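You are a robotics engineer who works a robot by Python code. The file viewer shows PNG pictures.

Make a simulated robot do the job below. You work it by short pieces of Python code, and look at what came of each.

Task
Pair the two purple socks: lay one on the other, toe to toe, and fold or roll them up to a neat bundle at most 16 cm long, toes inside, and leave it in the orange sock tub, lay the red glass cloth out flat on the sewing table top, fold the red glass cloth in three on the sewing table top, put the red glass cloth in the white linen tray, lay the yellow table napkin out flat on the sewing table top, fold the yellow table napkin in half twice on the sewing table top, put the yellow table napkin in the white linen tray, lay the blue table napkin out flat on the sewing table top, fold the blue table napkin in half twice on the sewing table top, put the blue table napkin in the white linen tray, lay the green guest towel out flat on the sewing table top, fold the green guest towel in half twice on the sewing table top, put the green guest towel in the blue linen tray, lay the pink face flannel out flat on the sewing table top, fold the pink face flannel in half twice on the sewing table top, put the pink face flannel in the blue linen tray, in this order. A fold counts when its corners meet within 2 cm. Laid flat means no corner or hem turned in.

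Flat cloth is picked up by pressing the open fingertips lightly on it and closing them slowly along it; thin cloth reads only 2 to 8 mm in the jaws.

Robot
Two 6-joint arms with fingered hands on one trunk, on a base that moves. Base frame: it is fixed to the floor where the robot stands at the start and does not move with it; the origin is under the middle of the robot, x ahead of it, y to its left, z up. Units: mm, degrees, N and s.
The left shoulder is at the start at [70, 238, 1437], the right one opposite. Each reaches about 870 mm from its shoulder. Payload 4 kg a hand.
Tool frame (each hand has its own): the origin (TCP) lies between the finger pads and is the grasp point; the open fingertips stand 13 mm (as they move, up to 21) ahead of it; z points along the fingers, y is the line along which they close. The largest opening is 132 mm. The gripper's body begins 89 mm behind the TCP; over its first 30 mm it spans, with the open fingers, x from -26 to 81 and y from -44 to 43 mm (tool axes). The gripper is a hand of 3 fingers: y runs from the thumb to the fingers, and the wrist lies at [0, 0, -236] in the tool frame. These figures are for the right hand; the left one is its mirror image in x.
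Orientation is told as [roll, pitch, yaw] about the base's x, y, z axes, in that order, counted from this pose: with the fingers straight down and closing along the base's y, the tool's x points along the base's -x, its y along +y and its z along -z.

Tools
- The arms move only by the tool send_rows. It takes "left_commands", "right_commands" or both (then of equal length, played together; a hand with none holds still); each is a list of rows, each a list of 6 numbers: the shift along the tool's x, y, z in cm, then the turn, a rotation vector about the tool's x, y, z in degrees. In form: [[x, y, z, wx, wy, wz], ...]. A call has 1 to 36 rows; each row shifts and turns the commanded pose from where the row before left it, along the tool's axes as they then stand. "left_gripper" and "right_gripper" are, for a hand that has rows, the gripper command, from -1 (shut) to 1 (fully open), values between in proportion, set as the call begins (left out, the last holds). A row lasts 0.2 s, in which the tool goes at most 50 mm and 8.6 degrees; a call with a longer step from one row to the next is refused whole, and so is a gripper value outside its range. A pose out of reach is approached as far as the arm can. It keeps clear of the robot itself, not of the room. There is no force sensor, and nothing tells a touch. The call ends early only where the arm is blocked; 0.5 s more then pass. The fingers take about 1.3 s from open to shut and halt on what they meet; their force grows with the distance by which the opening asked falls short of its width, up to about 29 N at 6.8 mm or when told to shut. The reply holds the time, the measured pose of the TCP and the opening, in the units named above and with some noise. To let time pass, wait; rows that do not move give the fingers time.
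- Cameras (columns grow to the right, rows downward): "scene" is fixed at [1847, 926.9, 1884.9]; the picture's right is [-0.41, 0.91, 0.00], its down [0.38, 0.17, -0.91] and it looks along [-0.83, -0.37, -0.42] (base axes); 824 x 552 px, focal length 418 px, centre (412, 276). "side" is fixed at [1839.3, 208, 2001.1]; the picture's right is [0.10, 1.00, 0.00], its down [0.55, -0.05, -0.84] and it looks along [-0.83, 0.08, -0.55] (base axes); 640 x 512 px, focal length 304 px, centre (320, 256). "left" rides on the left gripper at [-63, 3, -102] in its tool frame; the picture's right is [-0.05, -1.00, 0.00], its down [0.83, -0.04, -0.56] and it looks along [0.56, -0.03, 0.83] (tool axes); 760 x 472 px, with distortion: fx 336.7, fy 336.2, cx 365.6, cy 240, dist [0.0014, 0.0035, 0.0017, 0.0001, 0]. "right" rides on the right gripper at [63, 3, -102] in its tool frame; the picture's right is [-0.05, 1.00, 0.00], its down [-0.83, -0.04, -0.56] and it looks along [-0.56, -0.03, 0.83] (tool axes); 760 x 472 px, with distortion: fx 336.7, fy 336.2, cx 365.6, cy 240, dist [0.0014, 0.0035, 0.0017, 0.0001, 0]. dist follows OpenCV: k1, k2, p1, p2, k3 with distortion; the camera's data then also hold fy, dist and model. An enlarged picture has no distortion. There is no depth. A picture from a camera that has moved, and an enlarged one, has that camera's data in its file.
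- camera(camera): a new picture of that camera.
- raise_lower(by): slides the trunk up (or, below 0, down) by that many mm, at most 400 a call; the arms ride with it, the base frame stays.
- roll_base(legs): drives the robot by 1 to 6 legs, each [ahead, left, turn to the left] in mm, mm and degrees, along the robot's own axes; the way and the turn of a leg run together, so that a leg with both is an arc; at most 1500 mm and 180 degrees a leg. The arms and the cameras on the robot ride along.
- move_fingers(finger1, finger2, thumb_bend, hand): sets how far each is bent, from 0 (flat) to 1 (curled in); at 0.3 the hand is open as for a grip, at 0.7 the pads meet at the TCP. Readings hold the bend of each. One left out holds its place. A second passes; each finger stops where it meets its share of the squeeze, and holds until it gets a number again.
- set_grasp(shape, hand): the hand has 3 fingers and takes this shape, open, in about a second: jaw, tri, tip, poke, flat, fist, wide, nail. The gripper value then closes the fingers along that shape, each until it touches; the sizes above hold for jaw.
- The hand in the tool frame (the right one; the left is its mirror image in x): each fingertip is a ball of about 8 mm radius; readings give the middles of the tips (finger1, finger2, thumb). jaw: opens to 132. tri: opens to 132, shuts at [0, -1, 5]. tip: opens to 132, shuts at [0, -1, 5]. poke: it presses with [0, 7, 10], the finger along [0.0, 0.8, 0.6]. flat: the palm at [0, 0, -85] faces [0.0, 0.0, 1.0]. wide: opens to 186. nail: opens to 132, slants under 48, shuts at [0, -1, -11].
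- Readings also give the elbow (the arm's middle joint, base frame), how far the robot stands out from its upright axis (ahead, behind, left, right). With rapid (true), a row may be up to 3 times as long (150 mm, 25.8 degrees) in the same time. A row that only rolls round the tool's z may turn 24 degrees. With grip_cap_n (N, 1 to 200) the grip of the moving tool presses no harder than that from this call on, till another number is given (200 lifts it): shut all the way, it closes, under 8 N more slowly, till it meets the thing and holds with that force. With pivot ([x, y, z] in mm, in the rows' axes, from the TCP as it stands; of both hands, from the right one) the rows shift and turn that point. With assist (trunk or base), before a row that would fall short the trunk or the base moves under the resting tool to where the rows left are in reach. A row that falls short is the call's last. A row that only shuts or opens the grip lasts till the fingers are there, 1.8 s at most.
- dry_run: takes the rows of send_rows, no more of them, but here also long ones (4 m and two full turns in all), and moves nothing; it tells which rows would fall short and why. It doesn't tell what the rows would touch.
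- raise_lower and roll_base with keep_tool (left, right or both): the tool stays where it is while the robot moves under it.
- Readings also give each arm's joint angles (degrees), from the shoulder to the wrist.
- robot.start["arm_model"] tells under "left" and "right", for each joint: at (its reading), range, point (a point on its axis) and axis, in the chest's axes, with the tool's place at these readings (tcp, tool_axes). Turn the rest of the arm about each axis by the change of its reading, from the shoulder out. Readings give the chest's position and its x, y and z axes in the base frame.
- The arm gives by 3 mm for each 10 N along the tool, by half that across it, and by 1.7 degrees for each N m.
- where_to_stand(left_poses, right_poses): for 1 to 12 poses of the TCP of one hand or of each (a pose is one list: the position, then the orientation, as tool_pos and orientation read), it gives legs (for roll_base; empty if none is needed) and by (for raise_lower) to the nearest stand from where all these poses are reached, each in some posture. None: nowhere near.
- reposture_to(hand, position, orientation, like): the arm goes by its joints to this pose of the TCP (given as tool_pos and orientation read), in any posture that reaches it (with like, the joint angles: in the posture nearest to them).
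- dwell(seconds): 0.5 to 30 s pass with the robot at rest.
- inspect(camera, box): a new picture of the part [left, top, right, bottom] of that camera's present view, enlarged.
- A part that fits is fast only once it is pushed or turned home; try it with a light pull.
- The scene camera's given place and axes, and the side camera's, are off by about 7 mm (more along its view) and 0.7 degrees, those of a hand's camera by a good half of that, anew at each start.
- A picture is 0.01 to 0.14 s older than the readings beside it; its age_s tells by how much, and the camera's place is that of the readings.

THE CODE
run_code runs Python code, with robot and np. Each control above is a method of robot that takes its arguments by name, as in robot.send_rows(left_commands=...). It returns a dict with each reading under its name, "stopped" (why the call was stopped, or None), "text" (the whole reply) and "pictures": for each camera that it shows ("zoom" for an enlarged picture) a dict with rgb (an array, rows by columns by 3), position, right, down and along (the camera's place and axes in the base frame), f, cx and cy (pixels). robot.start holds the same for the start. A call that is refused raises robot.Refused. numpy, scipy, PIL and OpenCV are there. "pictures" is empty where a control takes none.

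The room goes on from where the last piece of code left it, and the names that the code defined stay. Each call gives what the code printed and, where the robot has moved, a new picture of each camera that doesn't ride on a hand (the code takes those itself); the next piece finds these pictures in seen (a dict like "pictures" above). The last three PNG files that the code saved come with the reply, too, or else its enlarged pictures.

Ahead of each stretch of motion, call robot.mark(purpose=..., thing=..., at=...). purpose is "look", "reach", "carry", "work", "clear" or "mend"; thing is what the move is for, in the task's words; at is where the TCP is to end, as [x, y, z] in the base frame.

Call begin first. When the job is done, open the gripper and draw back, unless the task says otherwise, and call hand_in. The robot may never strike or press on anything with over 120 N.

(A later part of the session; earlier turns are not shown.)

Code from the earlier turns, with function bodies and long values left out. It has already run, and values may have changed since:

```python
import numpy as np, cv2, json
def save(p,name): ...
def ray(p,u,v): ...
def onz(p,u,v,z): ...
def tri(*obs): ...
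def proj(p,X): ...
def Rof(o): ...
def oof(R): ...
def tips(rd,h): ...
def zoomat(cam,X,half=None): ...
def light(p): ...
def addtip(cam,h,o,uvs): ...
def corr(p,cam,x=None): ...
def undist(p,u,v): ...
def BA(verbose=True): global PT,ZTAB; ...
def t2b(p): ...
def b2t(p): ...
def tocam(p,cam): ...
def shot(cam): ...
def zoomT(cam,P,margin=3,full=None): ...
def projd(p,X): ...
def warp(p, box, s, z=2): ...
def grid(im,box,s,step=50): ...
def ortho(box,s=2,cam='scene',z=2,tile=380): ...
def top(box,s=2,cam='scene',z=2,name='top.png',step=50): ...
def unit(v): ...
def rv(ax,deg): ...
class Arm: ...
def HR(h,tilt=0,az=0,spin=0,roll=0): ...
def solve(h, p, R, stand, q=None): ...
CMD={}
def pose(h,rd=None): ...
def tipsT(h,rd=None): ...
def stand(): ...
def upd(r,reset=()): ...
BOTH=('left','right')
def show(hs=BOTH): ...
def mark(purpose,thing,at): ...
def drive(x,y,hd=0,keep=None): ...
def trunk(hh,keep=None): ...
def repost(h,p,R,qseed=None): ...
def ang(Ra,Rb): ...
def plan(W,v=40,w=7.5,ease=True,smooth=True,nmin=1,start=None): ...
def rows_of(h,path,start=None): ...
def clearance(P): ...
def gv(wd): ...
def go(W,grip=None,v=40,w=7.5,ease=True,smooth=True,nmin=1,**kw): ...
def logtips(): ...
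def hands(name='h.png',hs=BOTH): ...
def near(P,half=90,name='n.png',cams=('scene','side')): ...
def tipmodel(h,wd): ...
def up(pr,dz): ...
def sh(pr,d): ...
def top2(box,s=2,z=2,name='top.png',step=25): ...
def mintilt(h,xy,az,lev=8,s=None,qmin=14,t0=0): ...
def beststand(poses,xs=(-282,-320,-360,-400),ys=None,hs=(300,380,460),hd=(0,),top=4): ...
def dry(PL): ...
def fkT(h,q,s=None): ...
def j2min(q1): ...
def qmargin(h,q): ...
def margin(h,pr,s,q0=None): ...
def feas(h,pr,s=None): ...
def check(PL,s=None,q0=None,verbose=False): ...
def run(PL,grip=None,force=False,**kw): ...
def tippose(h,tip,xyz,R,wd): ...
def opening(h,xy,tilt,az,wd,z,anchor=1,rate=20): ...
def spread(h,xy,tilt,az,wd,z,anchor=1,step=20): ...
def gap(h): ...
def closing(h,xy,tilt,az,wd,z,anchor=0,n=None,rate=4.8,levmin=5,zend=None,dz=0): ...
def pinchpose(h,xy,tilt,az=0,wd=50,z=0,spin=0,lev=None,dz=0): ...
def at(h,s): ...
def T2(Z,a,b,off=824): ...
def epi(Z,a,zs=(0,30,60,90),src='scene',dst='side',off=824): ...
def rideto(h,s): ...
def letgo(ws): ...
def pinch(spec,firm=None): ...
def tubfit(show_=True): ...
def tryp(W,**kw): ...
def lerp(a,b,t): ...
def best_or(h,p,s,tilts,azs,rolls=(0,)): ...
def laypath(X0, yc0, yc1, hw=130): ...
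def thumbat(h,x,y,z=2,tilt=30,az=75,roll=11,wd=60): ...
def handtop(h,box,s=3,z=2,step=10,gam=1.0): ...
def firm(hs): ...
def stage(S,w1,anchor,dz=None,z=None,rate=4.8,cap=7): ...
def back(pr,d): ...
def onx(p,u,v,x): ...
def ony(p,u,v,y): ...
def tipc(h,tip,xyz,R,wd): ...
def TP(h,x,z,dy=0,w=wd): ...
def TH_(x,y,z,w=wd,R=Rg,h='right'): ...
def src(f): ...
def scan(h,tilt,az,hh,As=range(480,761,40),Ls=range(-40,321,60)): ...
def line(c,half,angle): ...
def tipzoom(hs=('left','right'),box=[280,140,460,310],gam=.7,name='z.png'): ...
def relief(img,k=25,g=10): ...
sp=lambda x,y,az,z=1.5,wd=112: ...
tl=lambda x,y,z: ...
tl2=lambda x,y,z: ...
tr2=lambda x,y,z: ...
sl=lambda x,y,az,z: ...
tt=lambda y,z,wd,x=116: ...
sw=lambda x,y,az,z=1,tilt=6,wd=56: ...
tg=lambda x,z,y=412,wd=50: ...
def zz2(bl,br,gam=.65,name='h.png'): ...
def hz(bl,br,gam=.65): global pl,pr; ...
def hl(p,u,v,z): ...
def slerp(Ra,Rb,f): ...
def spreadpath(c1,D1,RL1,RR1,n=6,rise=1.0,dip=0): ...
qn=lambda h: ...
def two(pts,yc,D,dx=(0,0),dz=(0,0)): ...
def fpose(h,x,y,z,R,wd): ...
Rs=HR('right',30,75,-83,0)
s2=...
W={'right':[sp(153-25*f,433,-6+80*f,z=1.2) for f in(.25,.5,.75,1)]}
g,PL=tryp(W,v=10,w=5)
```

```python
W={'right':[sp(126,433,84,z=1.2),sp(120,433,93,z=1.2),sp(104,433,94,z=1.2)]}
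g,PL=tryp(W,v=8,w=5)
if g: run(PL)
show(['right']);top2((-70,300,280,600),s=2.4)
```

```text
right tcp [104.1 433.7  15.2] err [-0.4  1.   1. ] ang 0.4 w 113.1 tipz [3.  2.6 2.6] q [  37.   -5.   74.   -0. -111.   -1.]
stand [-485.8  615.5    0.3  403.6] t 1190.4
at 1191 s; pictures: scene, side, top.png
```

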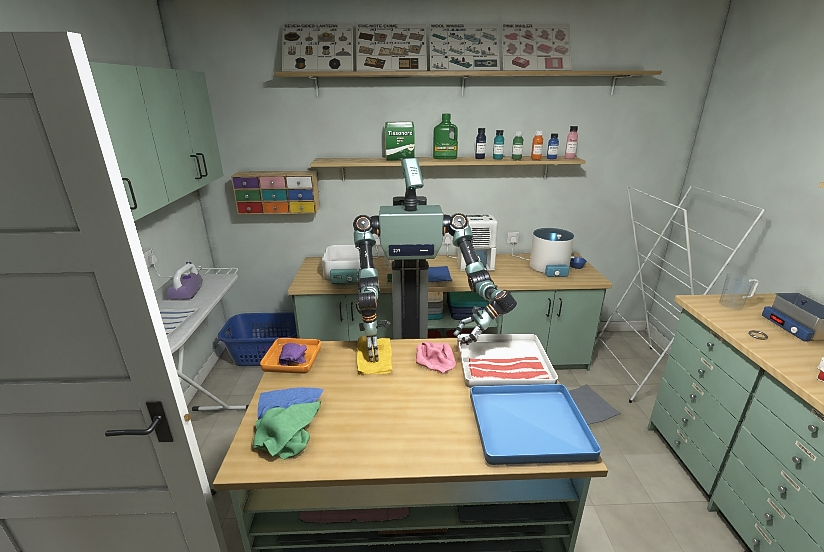

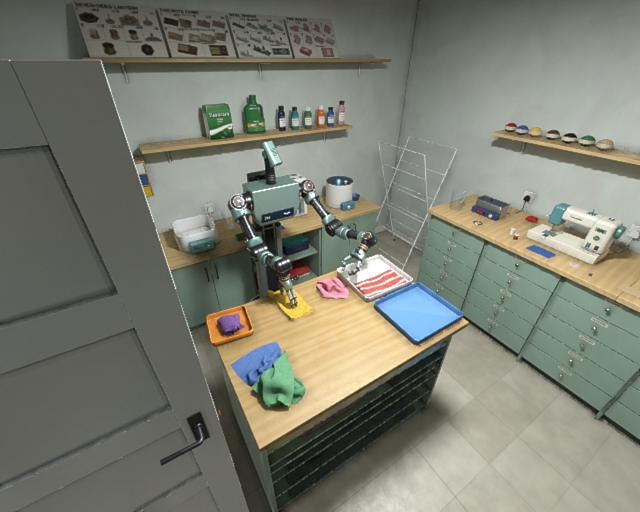

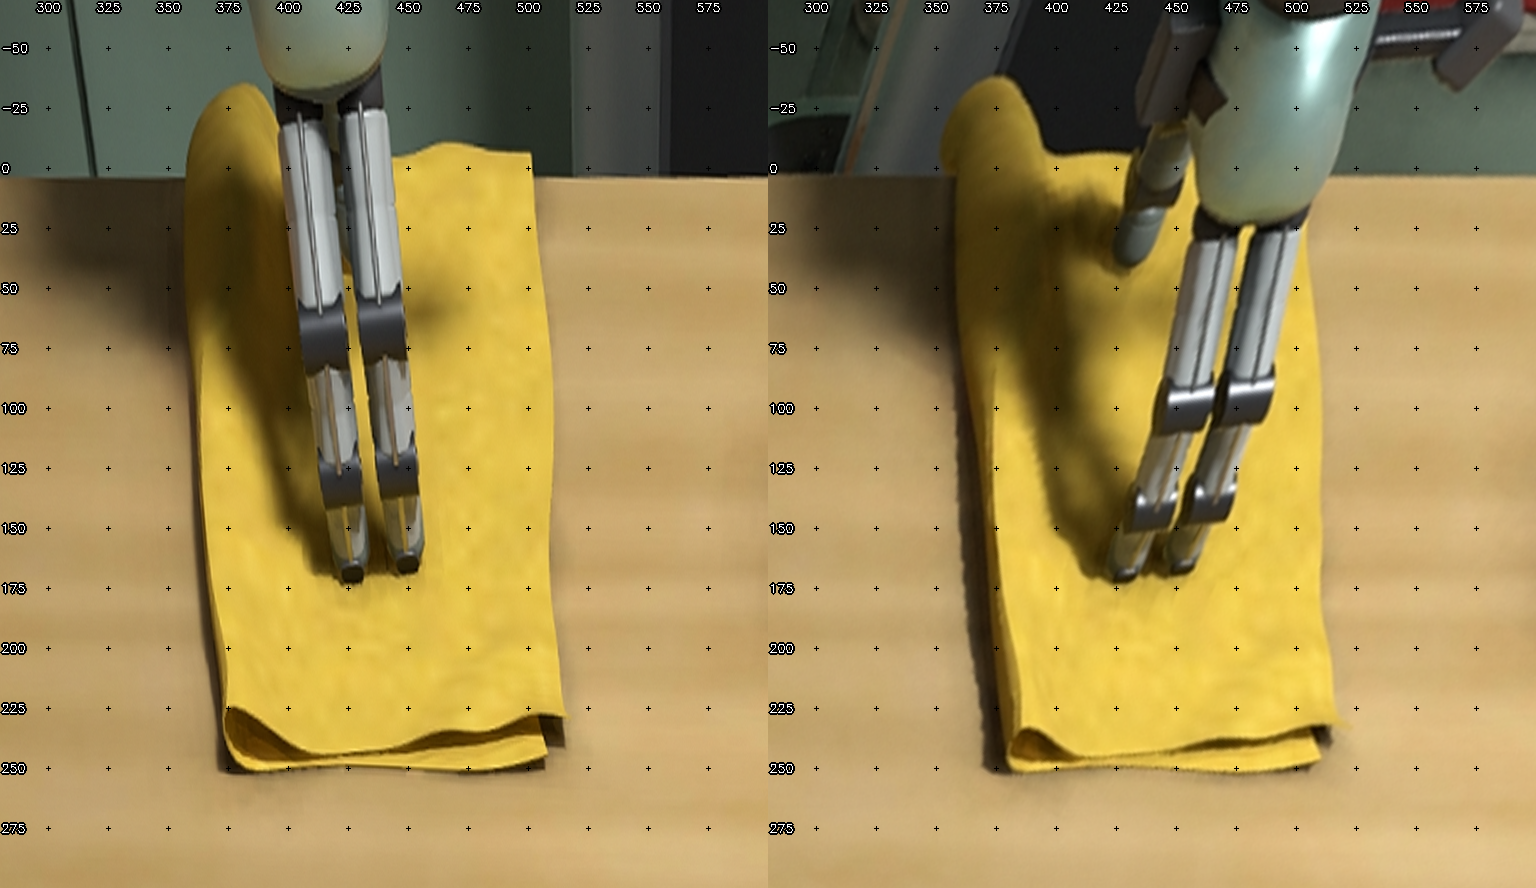

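```python
mark('clear','yellow table napkin',[100,425,80])
p,R=CMD['right']
g,PL=tryp({'right':[(p+[0,0,14],R),(p+[-6,-6,62],HR('right',14,92,0,6))]},v=[12,30])
if g: run(PL)
drive(-477,431)
for h in BOTH: CMD[h]=pose(h)
print(stand());show(BOTH)
top2((-70,300,280,600),s=2.4)
Z=near([(-20,430,-10)],75)
```

```text
right rows 4 ikerr 4.1 clear 163 maxdq 10 min|q5| 111 margins [102.  10.  58. 147.   0. 167.] q [  36.    2.   86.   17. -115.    5.]
right hand would fall short: row 4 (row 4: joint 5 at its end (1 is at the shoulder); short by 8.0 mm and 1.0 degrees; the last pose is in reach with the trunk moved by 50.0 mm; with assist the robot looks for a place from which the rows are in reach)
right fi
(np.float64(-472.9280057949075), np.float64(434.8998290811943), 0.010000000000001563, np.float64(401.5))
left tcp [176.7 609.2 108.2] err [0. 0. 0.] ang 0.0 w 30.5 tipz [103.7  84.9 101.1] q [ 42.  15.  62.  65. -95.  25.]
right tcp [116.4 250.3  15.7] err [0. 0. 0.] ang 0.0 w 113.0 tipz [3.4 0.9 3.2] q [  37.   -5.   75.   -0. -111.   -1.]
stand [-472.9  434.9    0.   401.5] t 1192.9
at 1193 s; pictures: scene, side, top.png, n.png
```

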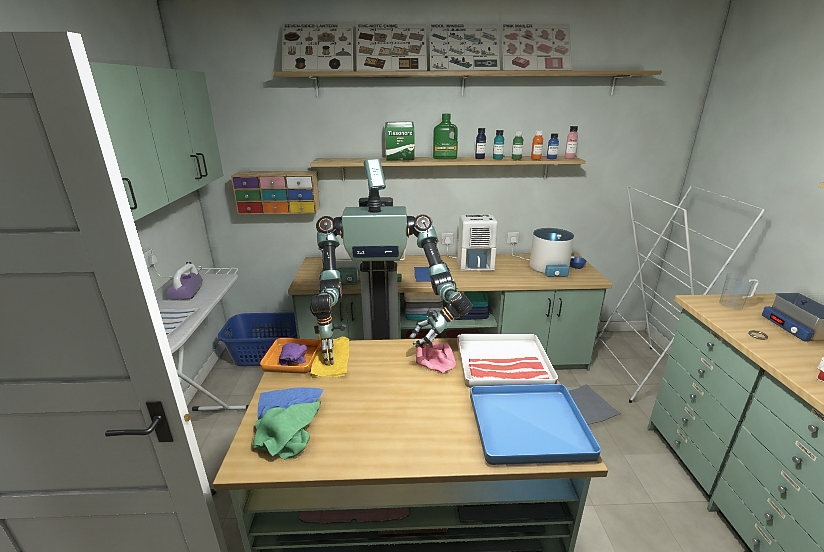

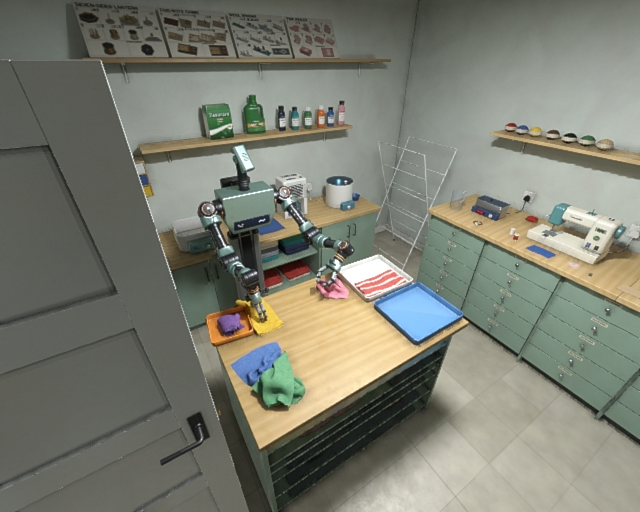

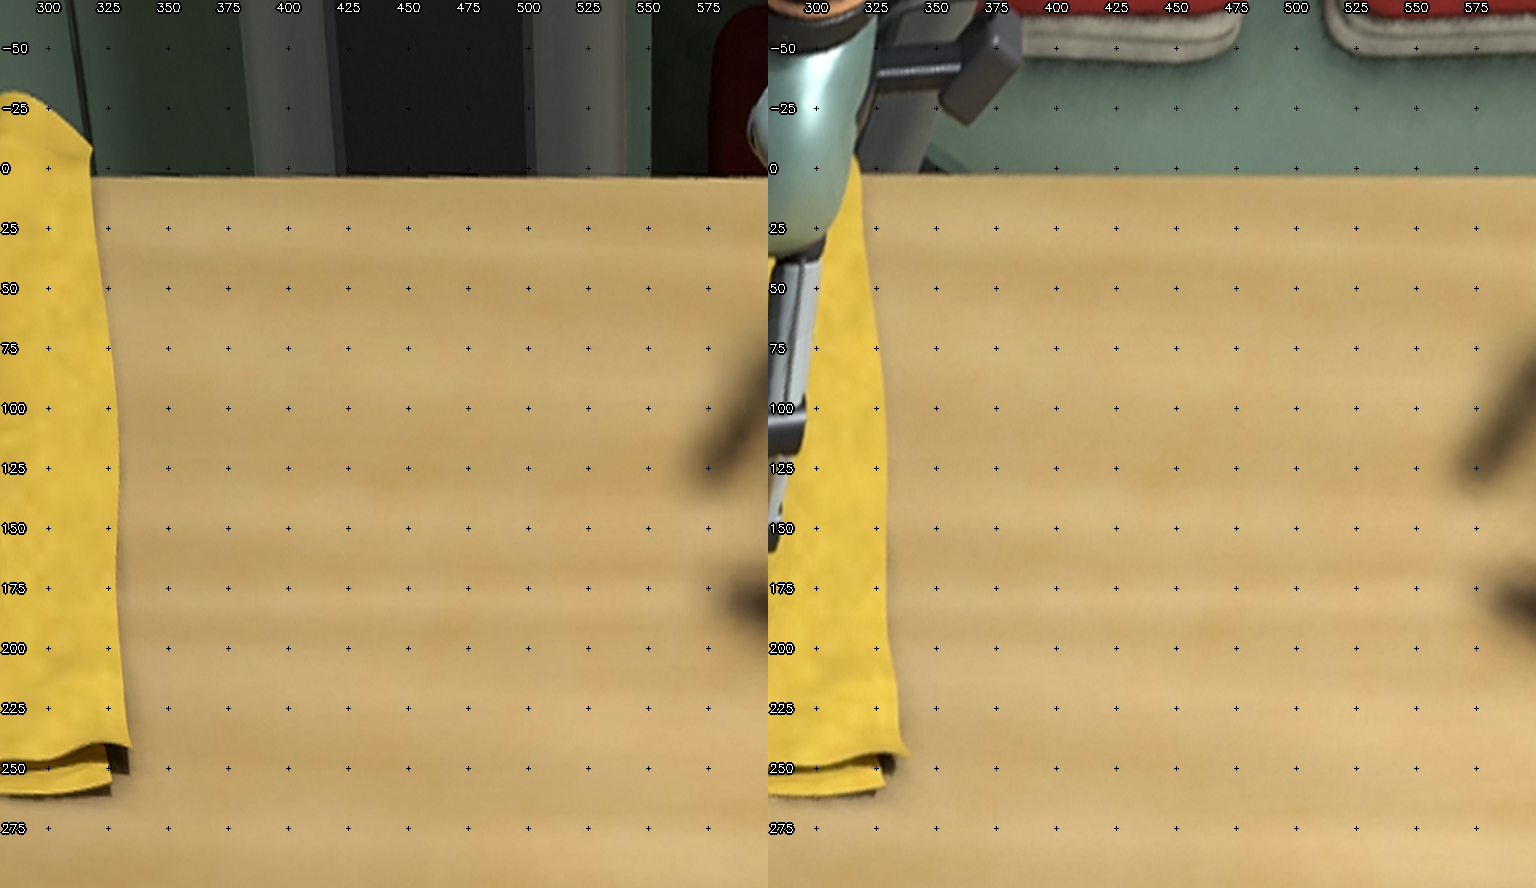

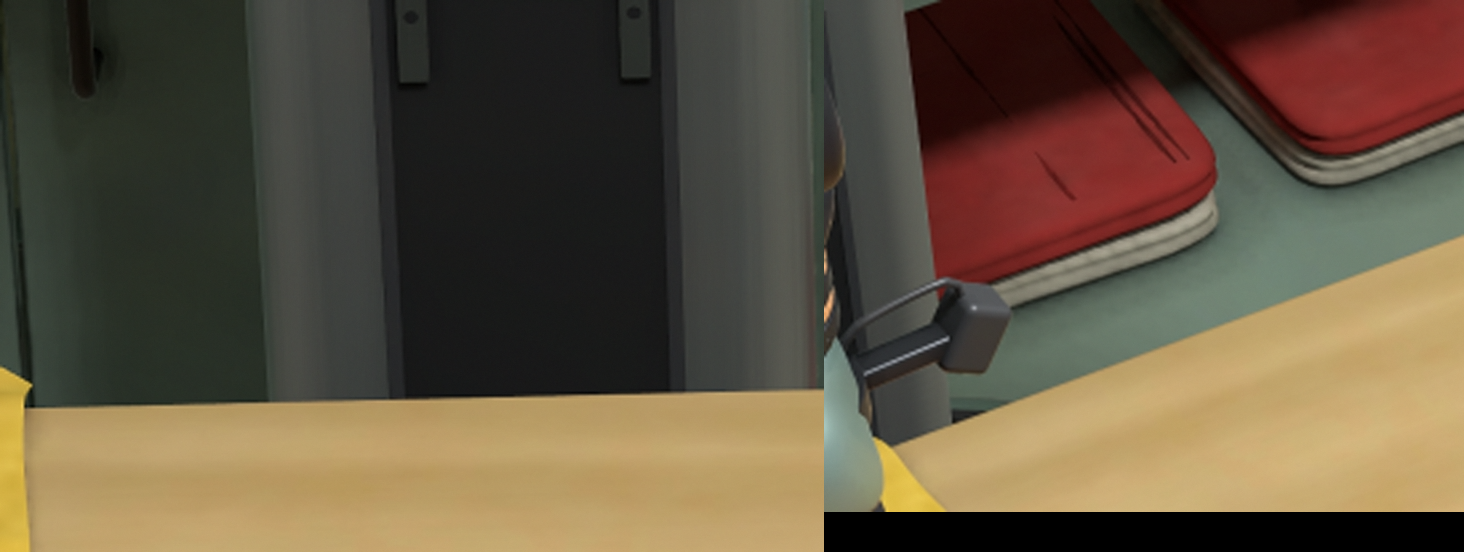

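```python
Z=near([(0,60,0),(260,330,0)],40)
top2((-60,320,-20,380),s=2)
P=hands('h.png',['right'])
print(tipsT('right').round(1))
```

```text
[[179.8 267.1  11.4]
 [180.6 242.8   8.9]
 [ 51.  246.3  11.2]]
at 1193 s; pictures: n.png, top.png, h.png
```

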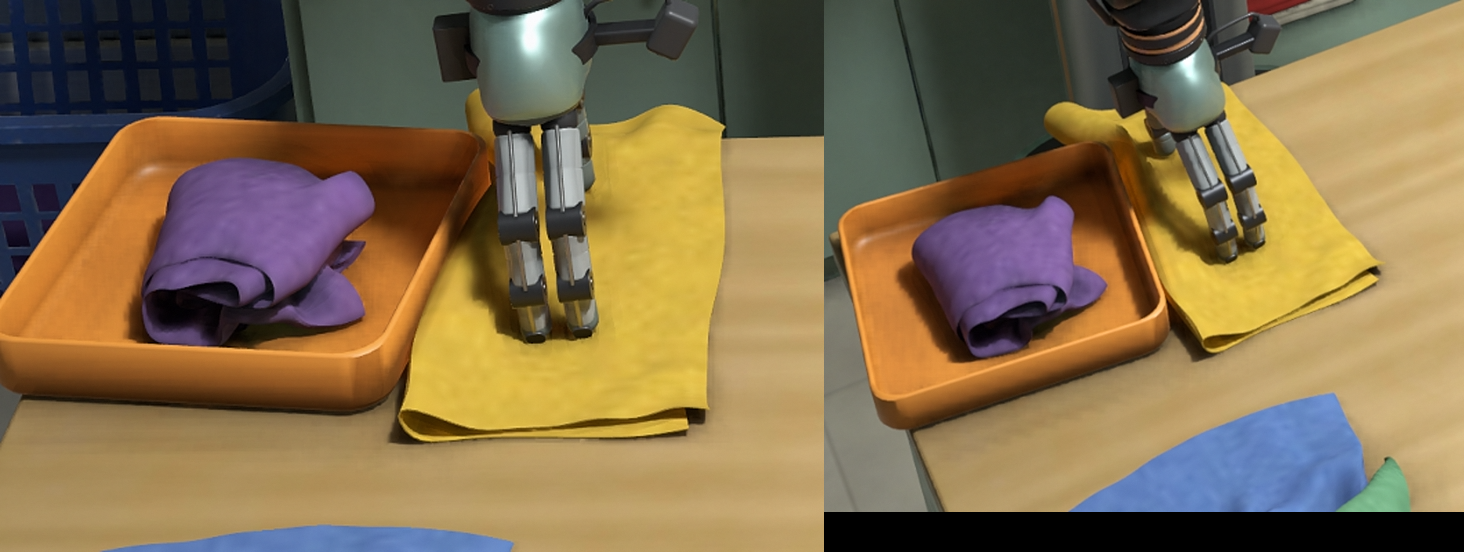

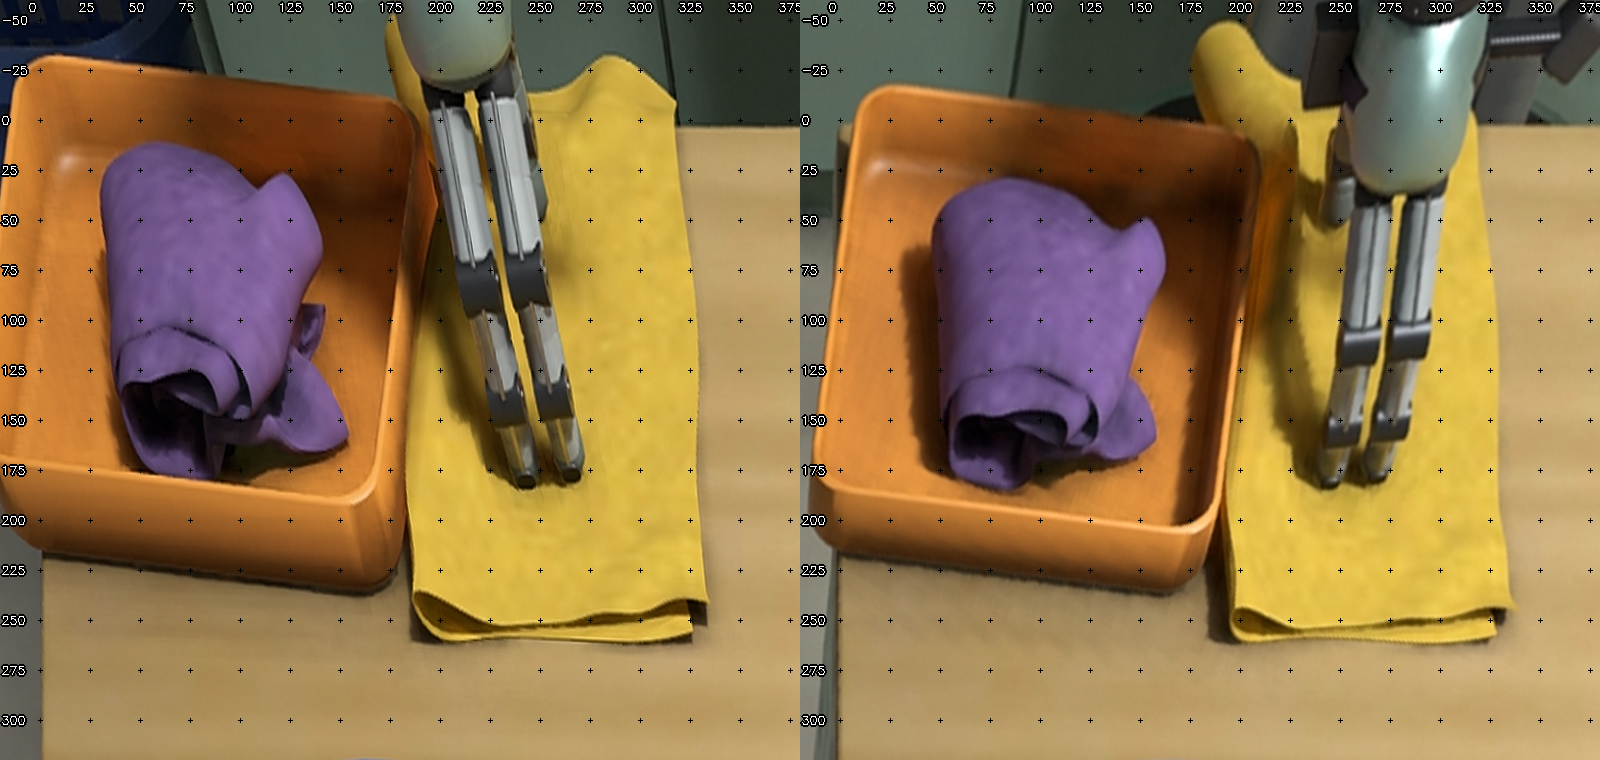

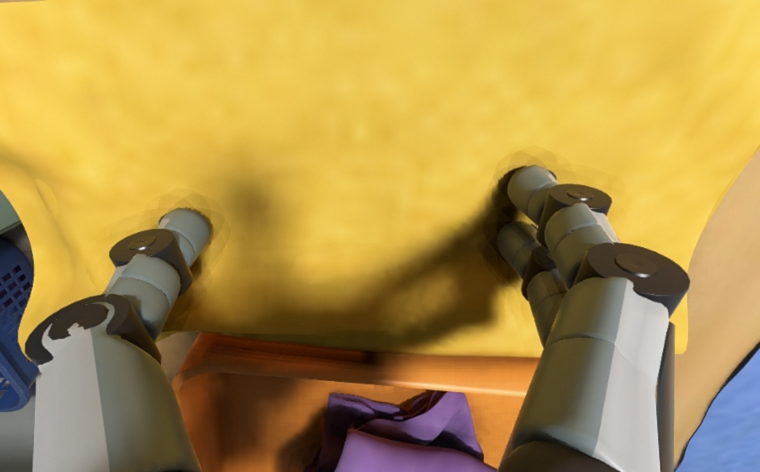

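```python
def go(W,grip=None,cap=None,**kw):
    g,PL=tryp(W,**kw);assert g,'not reachable'
    k={} if cap is None else {'grip_cap_n':cap}
    run(PL,grip=grip,**k);return PL
mark('mend','yellow table napkin',[112,320,15])
go({'right':[sp(116.4,252,94,z=1.2),sp(115,280,93,z=1.2)]},v=8)
show(['right'])
Z=near([(0,60,0),(260,330,0)],40)
P=hands('h.png',['right'])
```

```text
right tcp [114.9 278.5  15.1] err [-0.5 -1.2  0.9] ang 0.2 w 112.3 tipz [3.3 0.7 2.2] q [  36.   -9.   75.   -3. -110.    1.]
stand [-472.6  434.5    0.   401.5] t 1194.1
at 1194 s; pictures: scene, side, n.png, h.png
```

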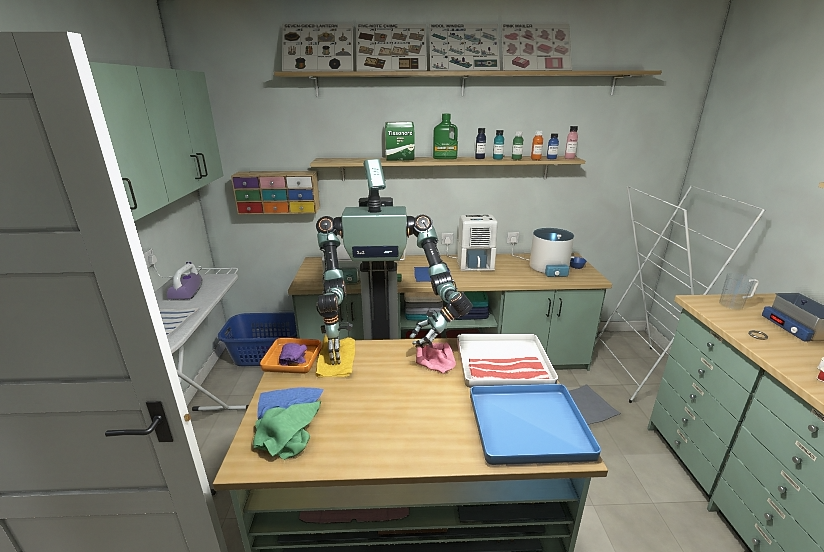

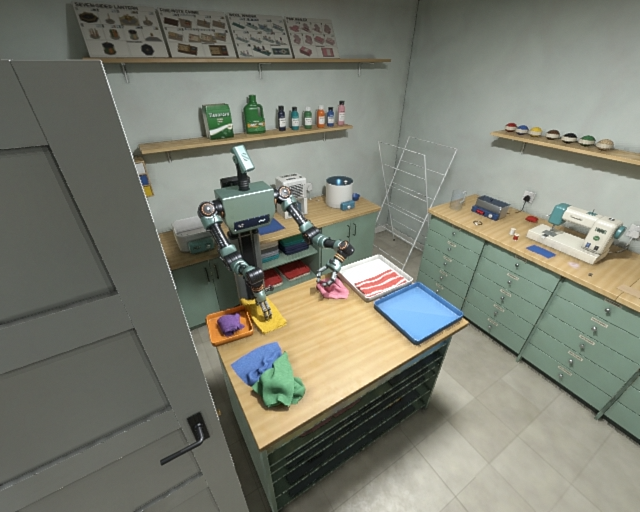

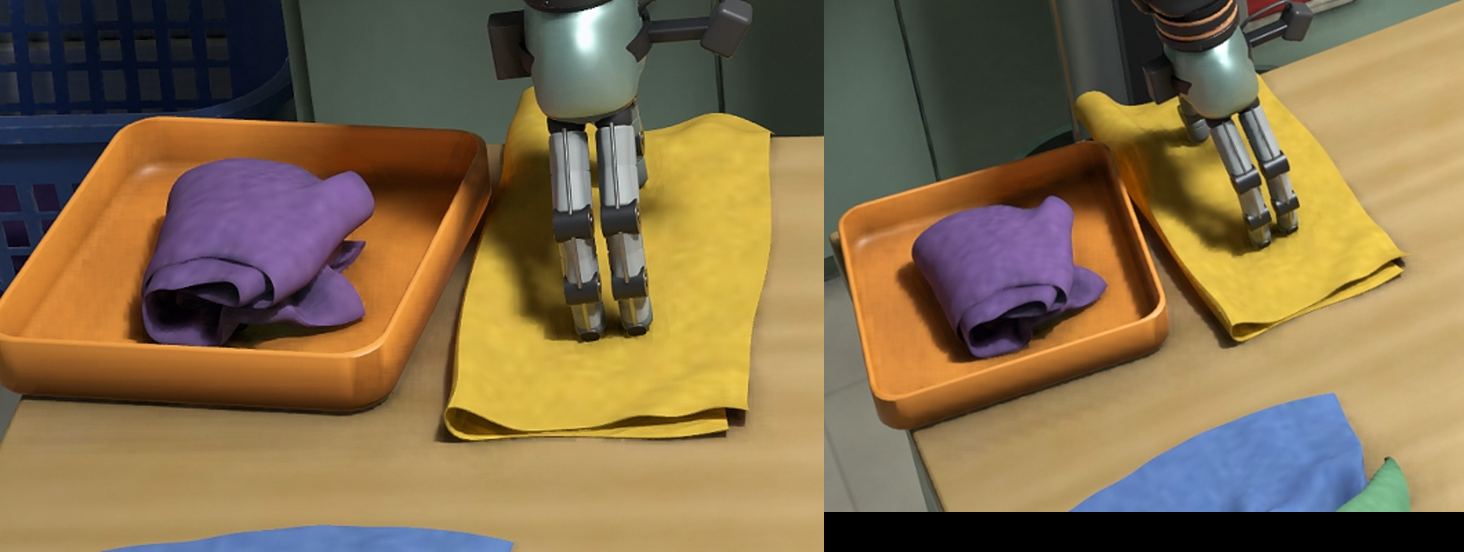

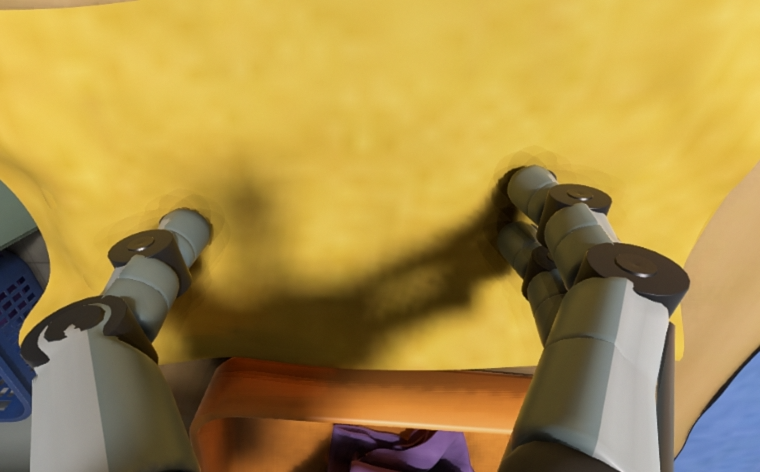

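```python
mark('mend','yellow table napkin',[104,433,15])
drive(-483,585)
print(stand(),pose('right')[0].round(1),tipsT('right').round(1))
CMD['left']=pose('left')
p,R=pose('right');CMD['right']=(p-[0,0,1],R)
top2((-70,300,280,600),s=2.4)
```

```text
(np.float64(-478.7083595223297), np.float64(587.2675340280953), -0.39000000000000057, np.float64(403.70000000000005)) [108.4 430.7  15.3] [[172.  446.8  11.4]
 [172.8 422.5   9.7]
 [ 43.  427.5  10.5]]
at 1196 s; pictures: scene, side, top.png
```

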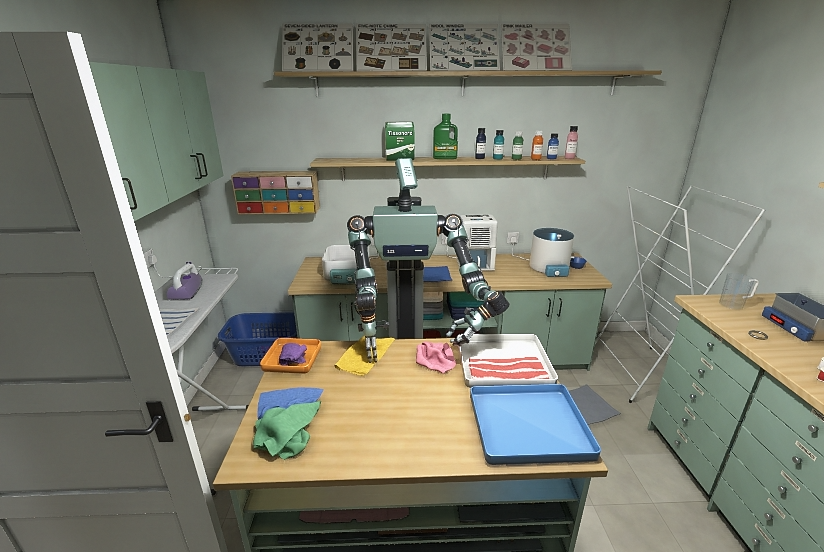

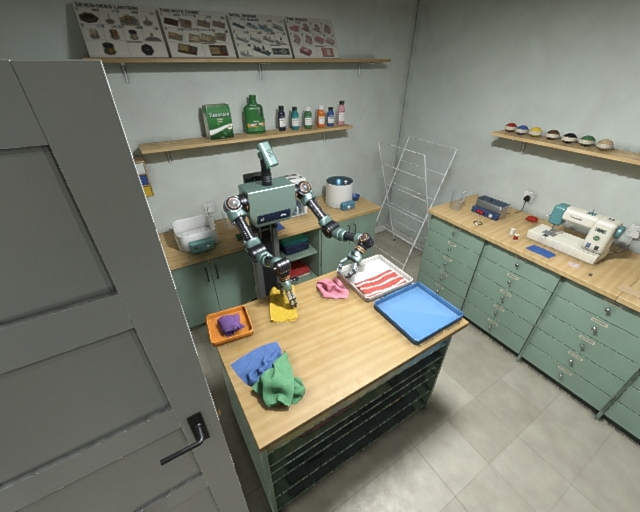

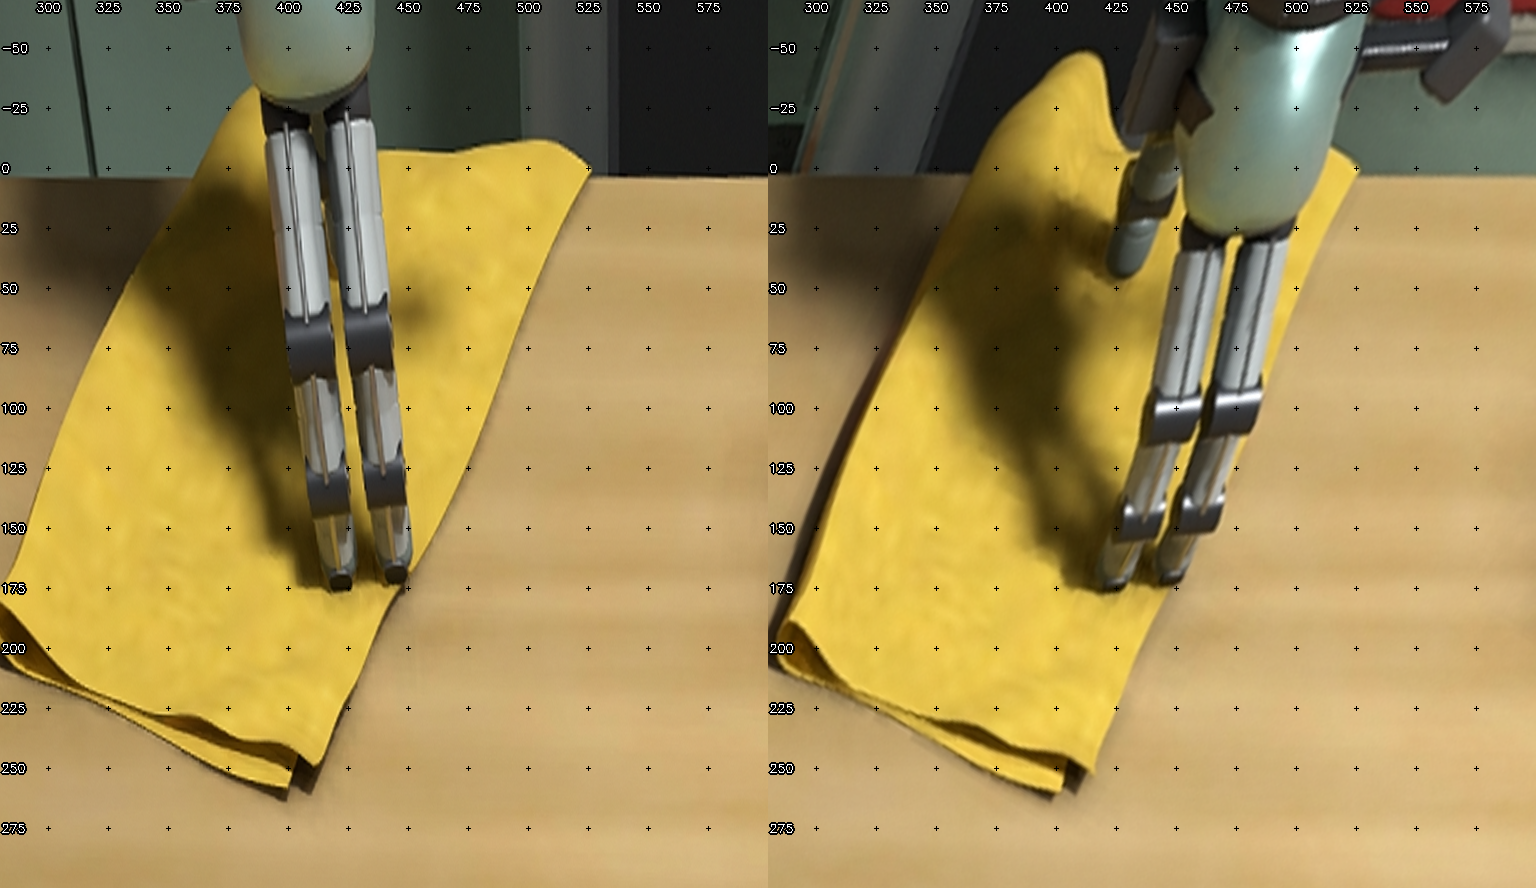

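```python
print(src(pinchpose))
mark('mend','yellow table napkin',[108,404,15])
go({'right':[sp(108.4,430.7,93,z=12),sp(108,424,88,z=22),sp(110,408,74,z=20),sp(110,403,68,z=10),sp(110,403,68,z=0.3)]},v=[8,15,15,10,6],w=6)
show(['right']);top2((-70,300,260,580),s=2.4)
```

```text
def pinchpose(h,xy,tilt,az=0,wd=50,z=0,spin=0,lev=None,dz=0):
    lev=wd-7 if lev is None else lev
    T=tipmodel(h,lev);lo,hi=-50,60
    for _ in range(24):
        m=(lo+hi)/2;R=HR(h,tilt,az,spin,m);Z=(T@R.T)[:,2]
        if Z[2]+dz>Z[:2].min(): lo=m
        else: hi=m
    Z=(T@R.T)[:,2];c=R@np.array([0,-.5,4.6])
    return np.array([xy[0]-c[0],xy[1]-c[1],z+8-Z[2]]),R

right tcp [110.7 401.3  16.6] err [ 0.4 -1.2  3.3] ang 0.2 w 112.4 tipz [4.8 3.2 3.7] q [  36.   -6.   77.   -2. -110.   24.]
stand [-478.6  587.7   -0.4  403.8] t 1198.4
at 1199 s; pictures: scene, side, top.png
```

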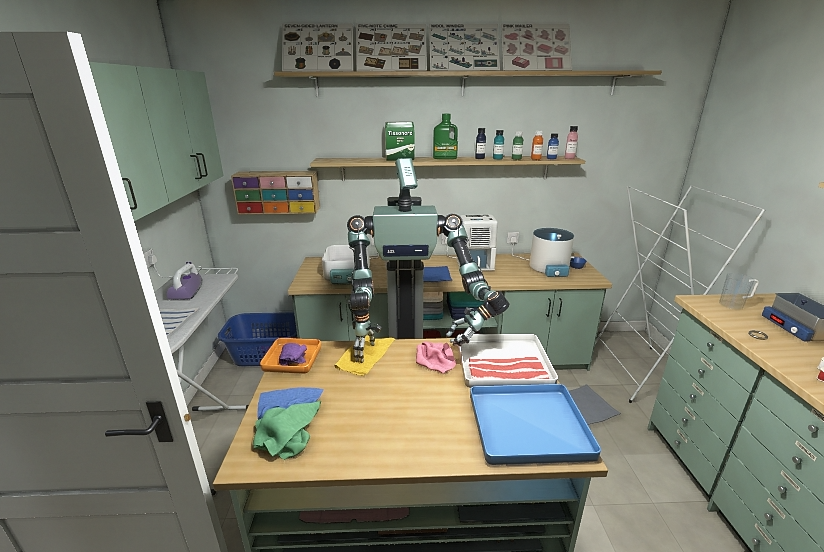

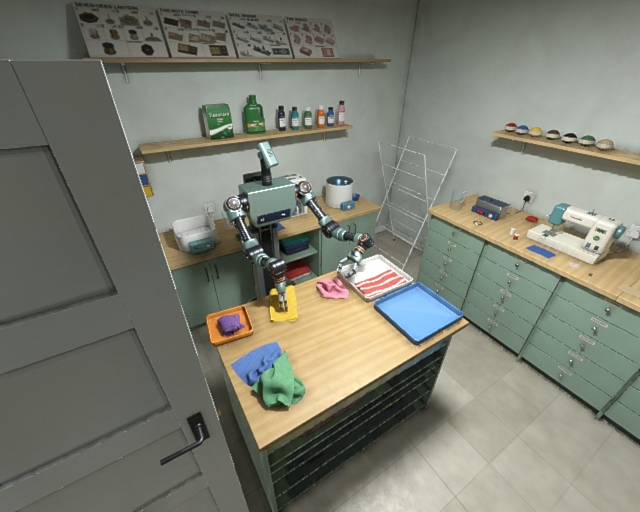

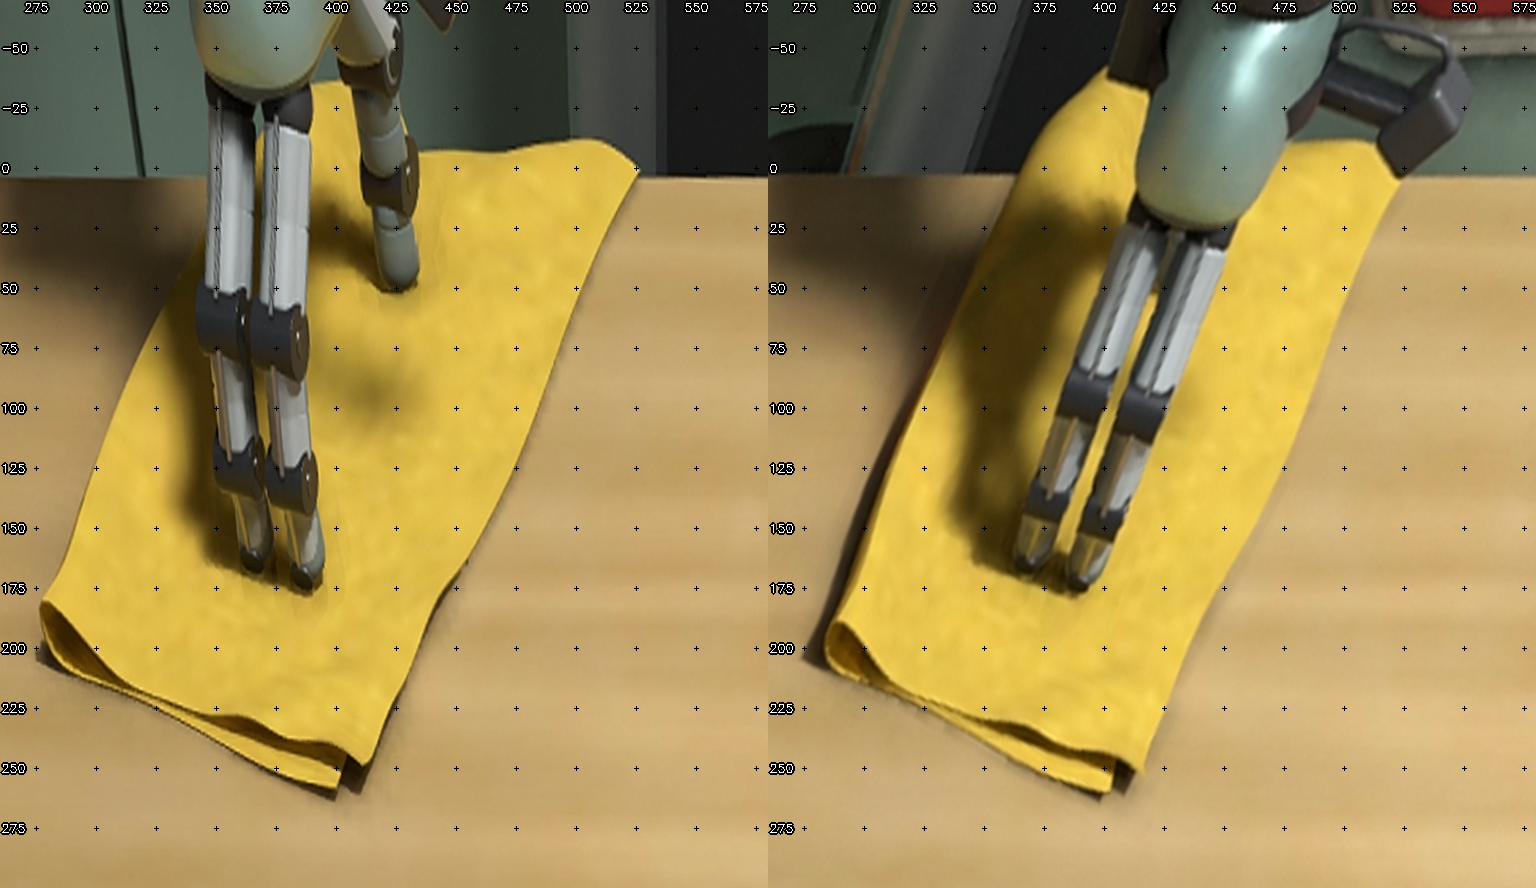

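```python
go({'right':[sp(111,414,80,z=0.3),sp(110,426,92,z=0.3)]},v=7,w=4)
show(['right']);top2((-70,300,260,580),s=2.4)
for c in((14,92,0,0),(20,85,0,0),(25,80,0,0),(4,60,0,0)):
    print(c,[round(float(margin('right',(np.array([x,y,z*1.]),HR('right',*c)),stand(),qn('right'))),0) for x,y,z in((115,420,50),(120,350,80),(120,200,80),(120,170,25))])
```

```text
right tcp [110.4 425.2  14.9] err [-0.  -0.5  1.6] ang 0.2 w 112.3 tipz [3.  1.4 1.9] q [  37.   -8.   74.   -3. -110.    2.]
stand [-479.   586.6   -0.4  402.9] t 1200.6
(14, 92, 0, 0) [2.0, -11.0, 2.0, 12.0]
(20, 85, 0, 0) [4.0, 1.0, 5.0, 13.0]
(25, 80, 0, 0) [7.0, 4.0, 7.0, 15.0]
(4, 60, 0, 0) [2.0, -14.0, 2.0, 11.0]
at 1201 s; pictures: scene, side, top.png
```

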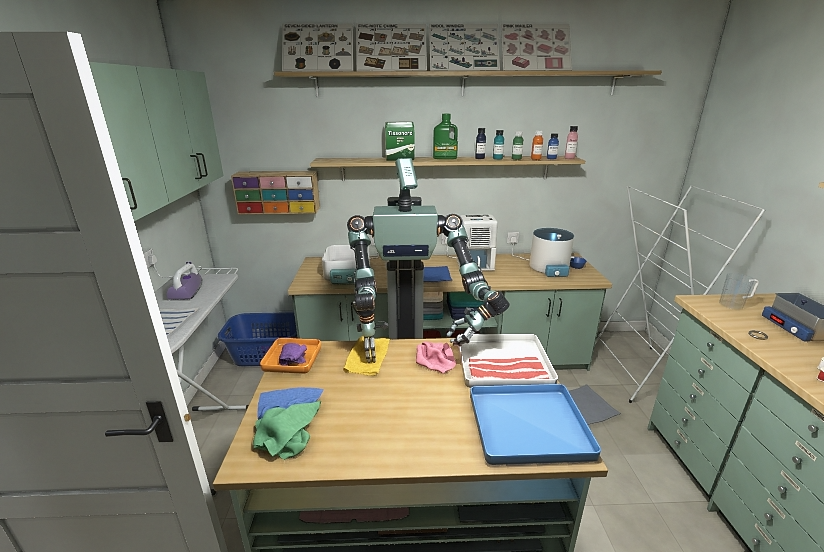

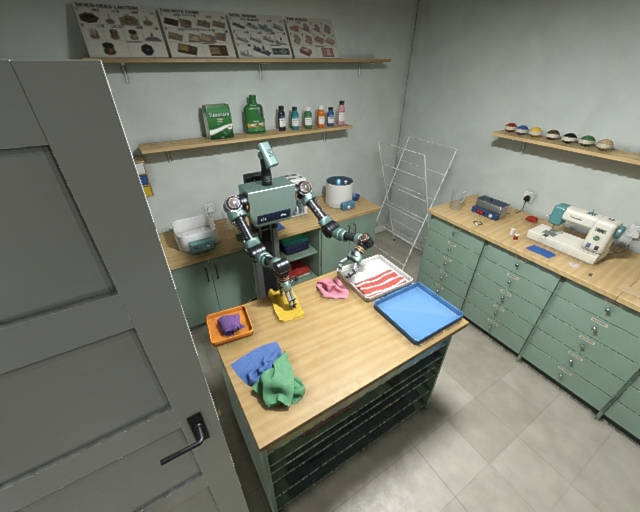

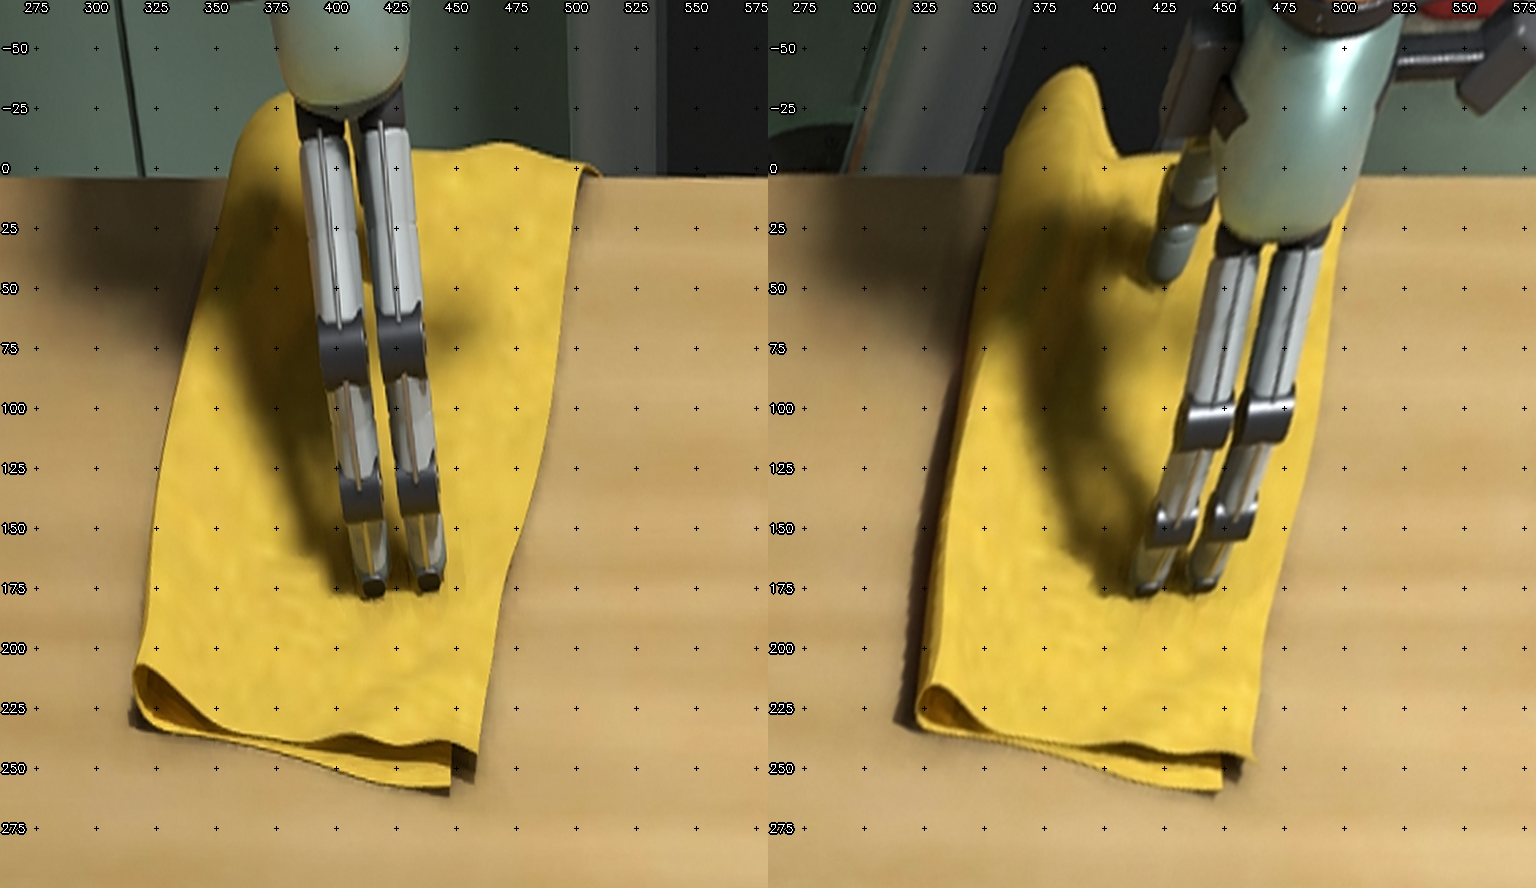

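```python
go({'right':[sp(109,431,99,z=1.8),sp(105,437,105,z=1.8)]},v=5,w=3)
show(['right']);top2((-70,300,260,580),s=2.4)
```

```text
right tcp [105.9 437.   15.8] err [0.4 0.2 1. ] ang 0.2 w 113.3 tipz [3.8 2.3 1.8] q [  37.  -10.   74.   -4. -111.  -11.]
stand [-478.8  586.6   -0.4  402.9] t 1202.2
at 1203 s; pictures: scene, side, top.png
```

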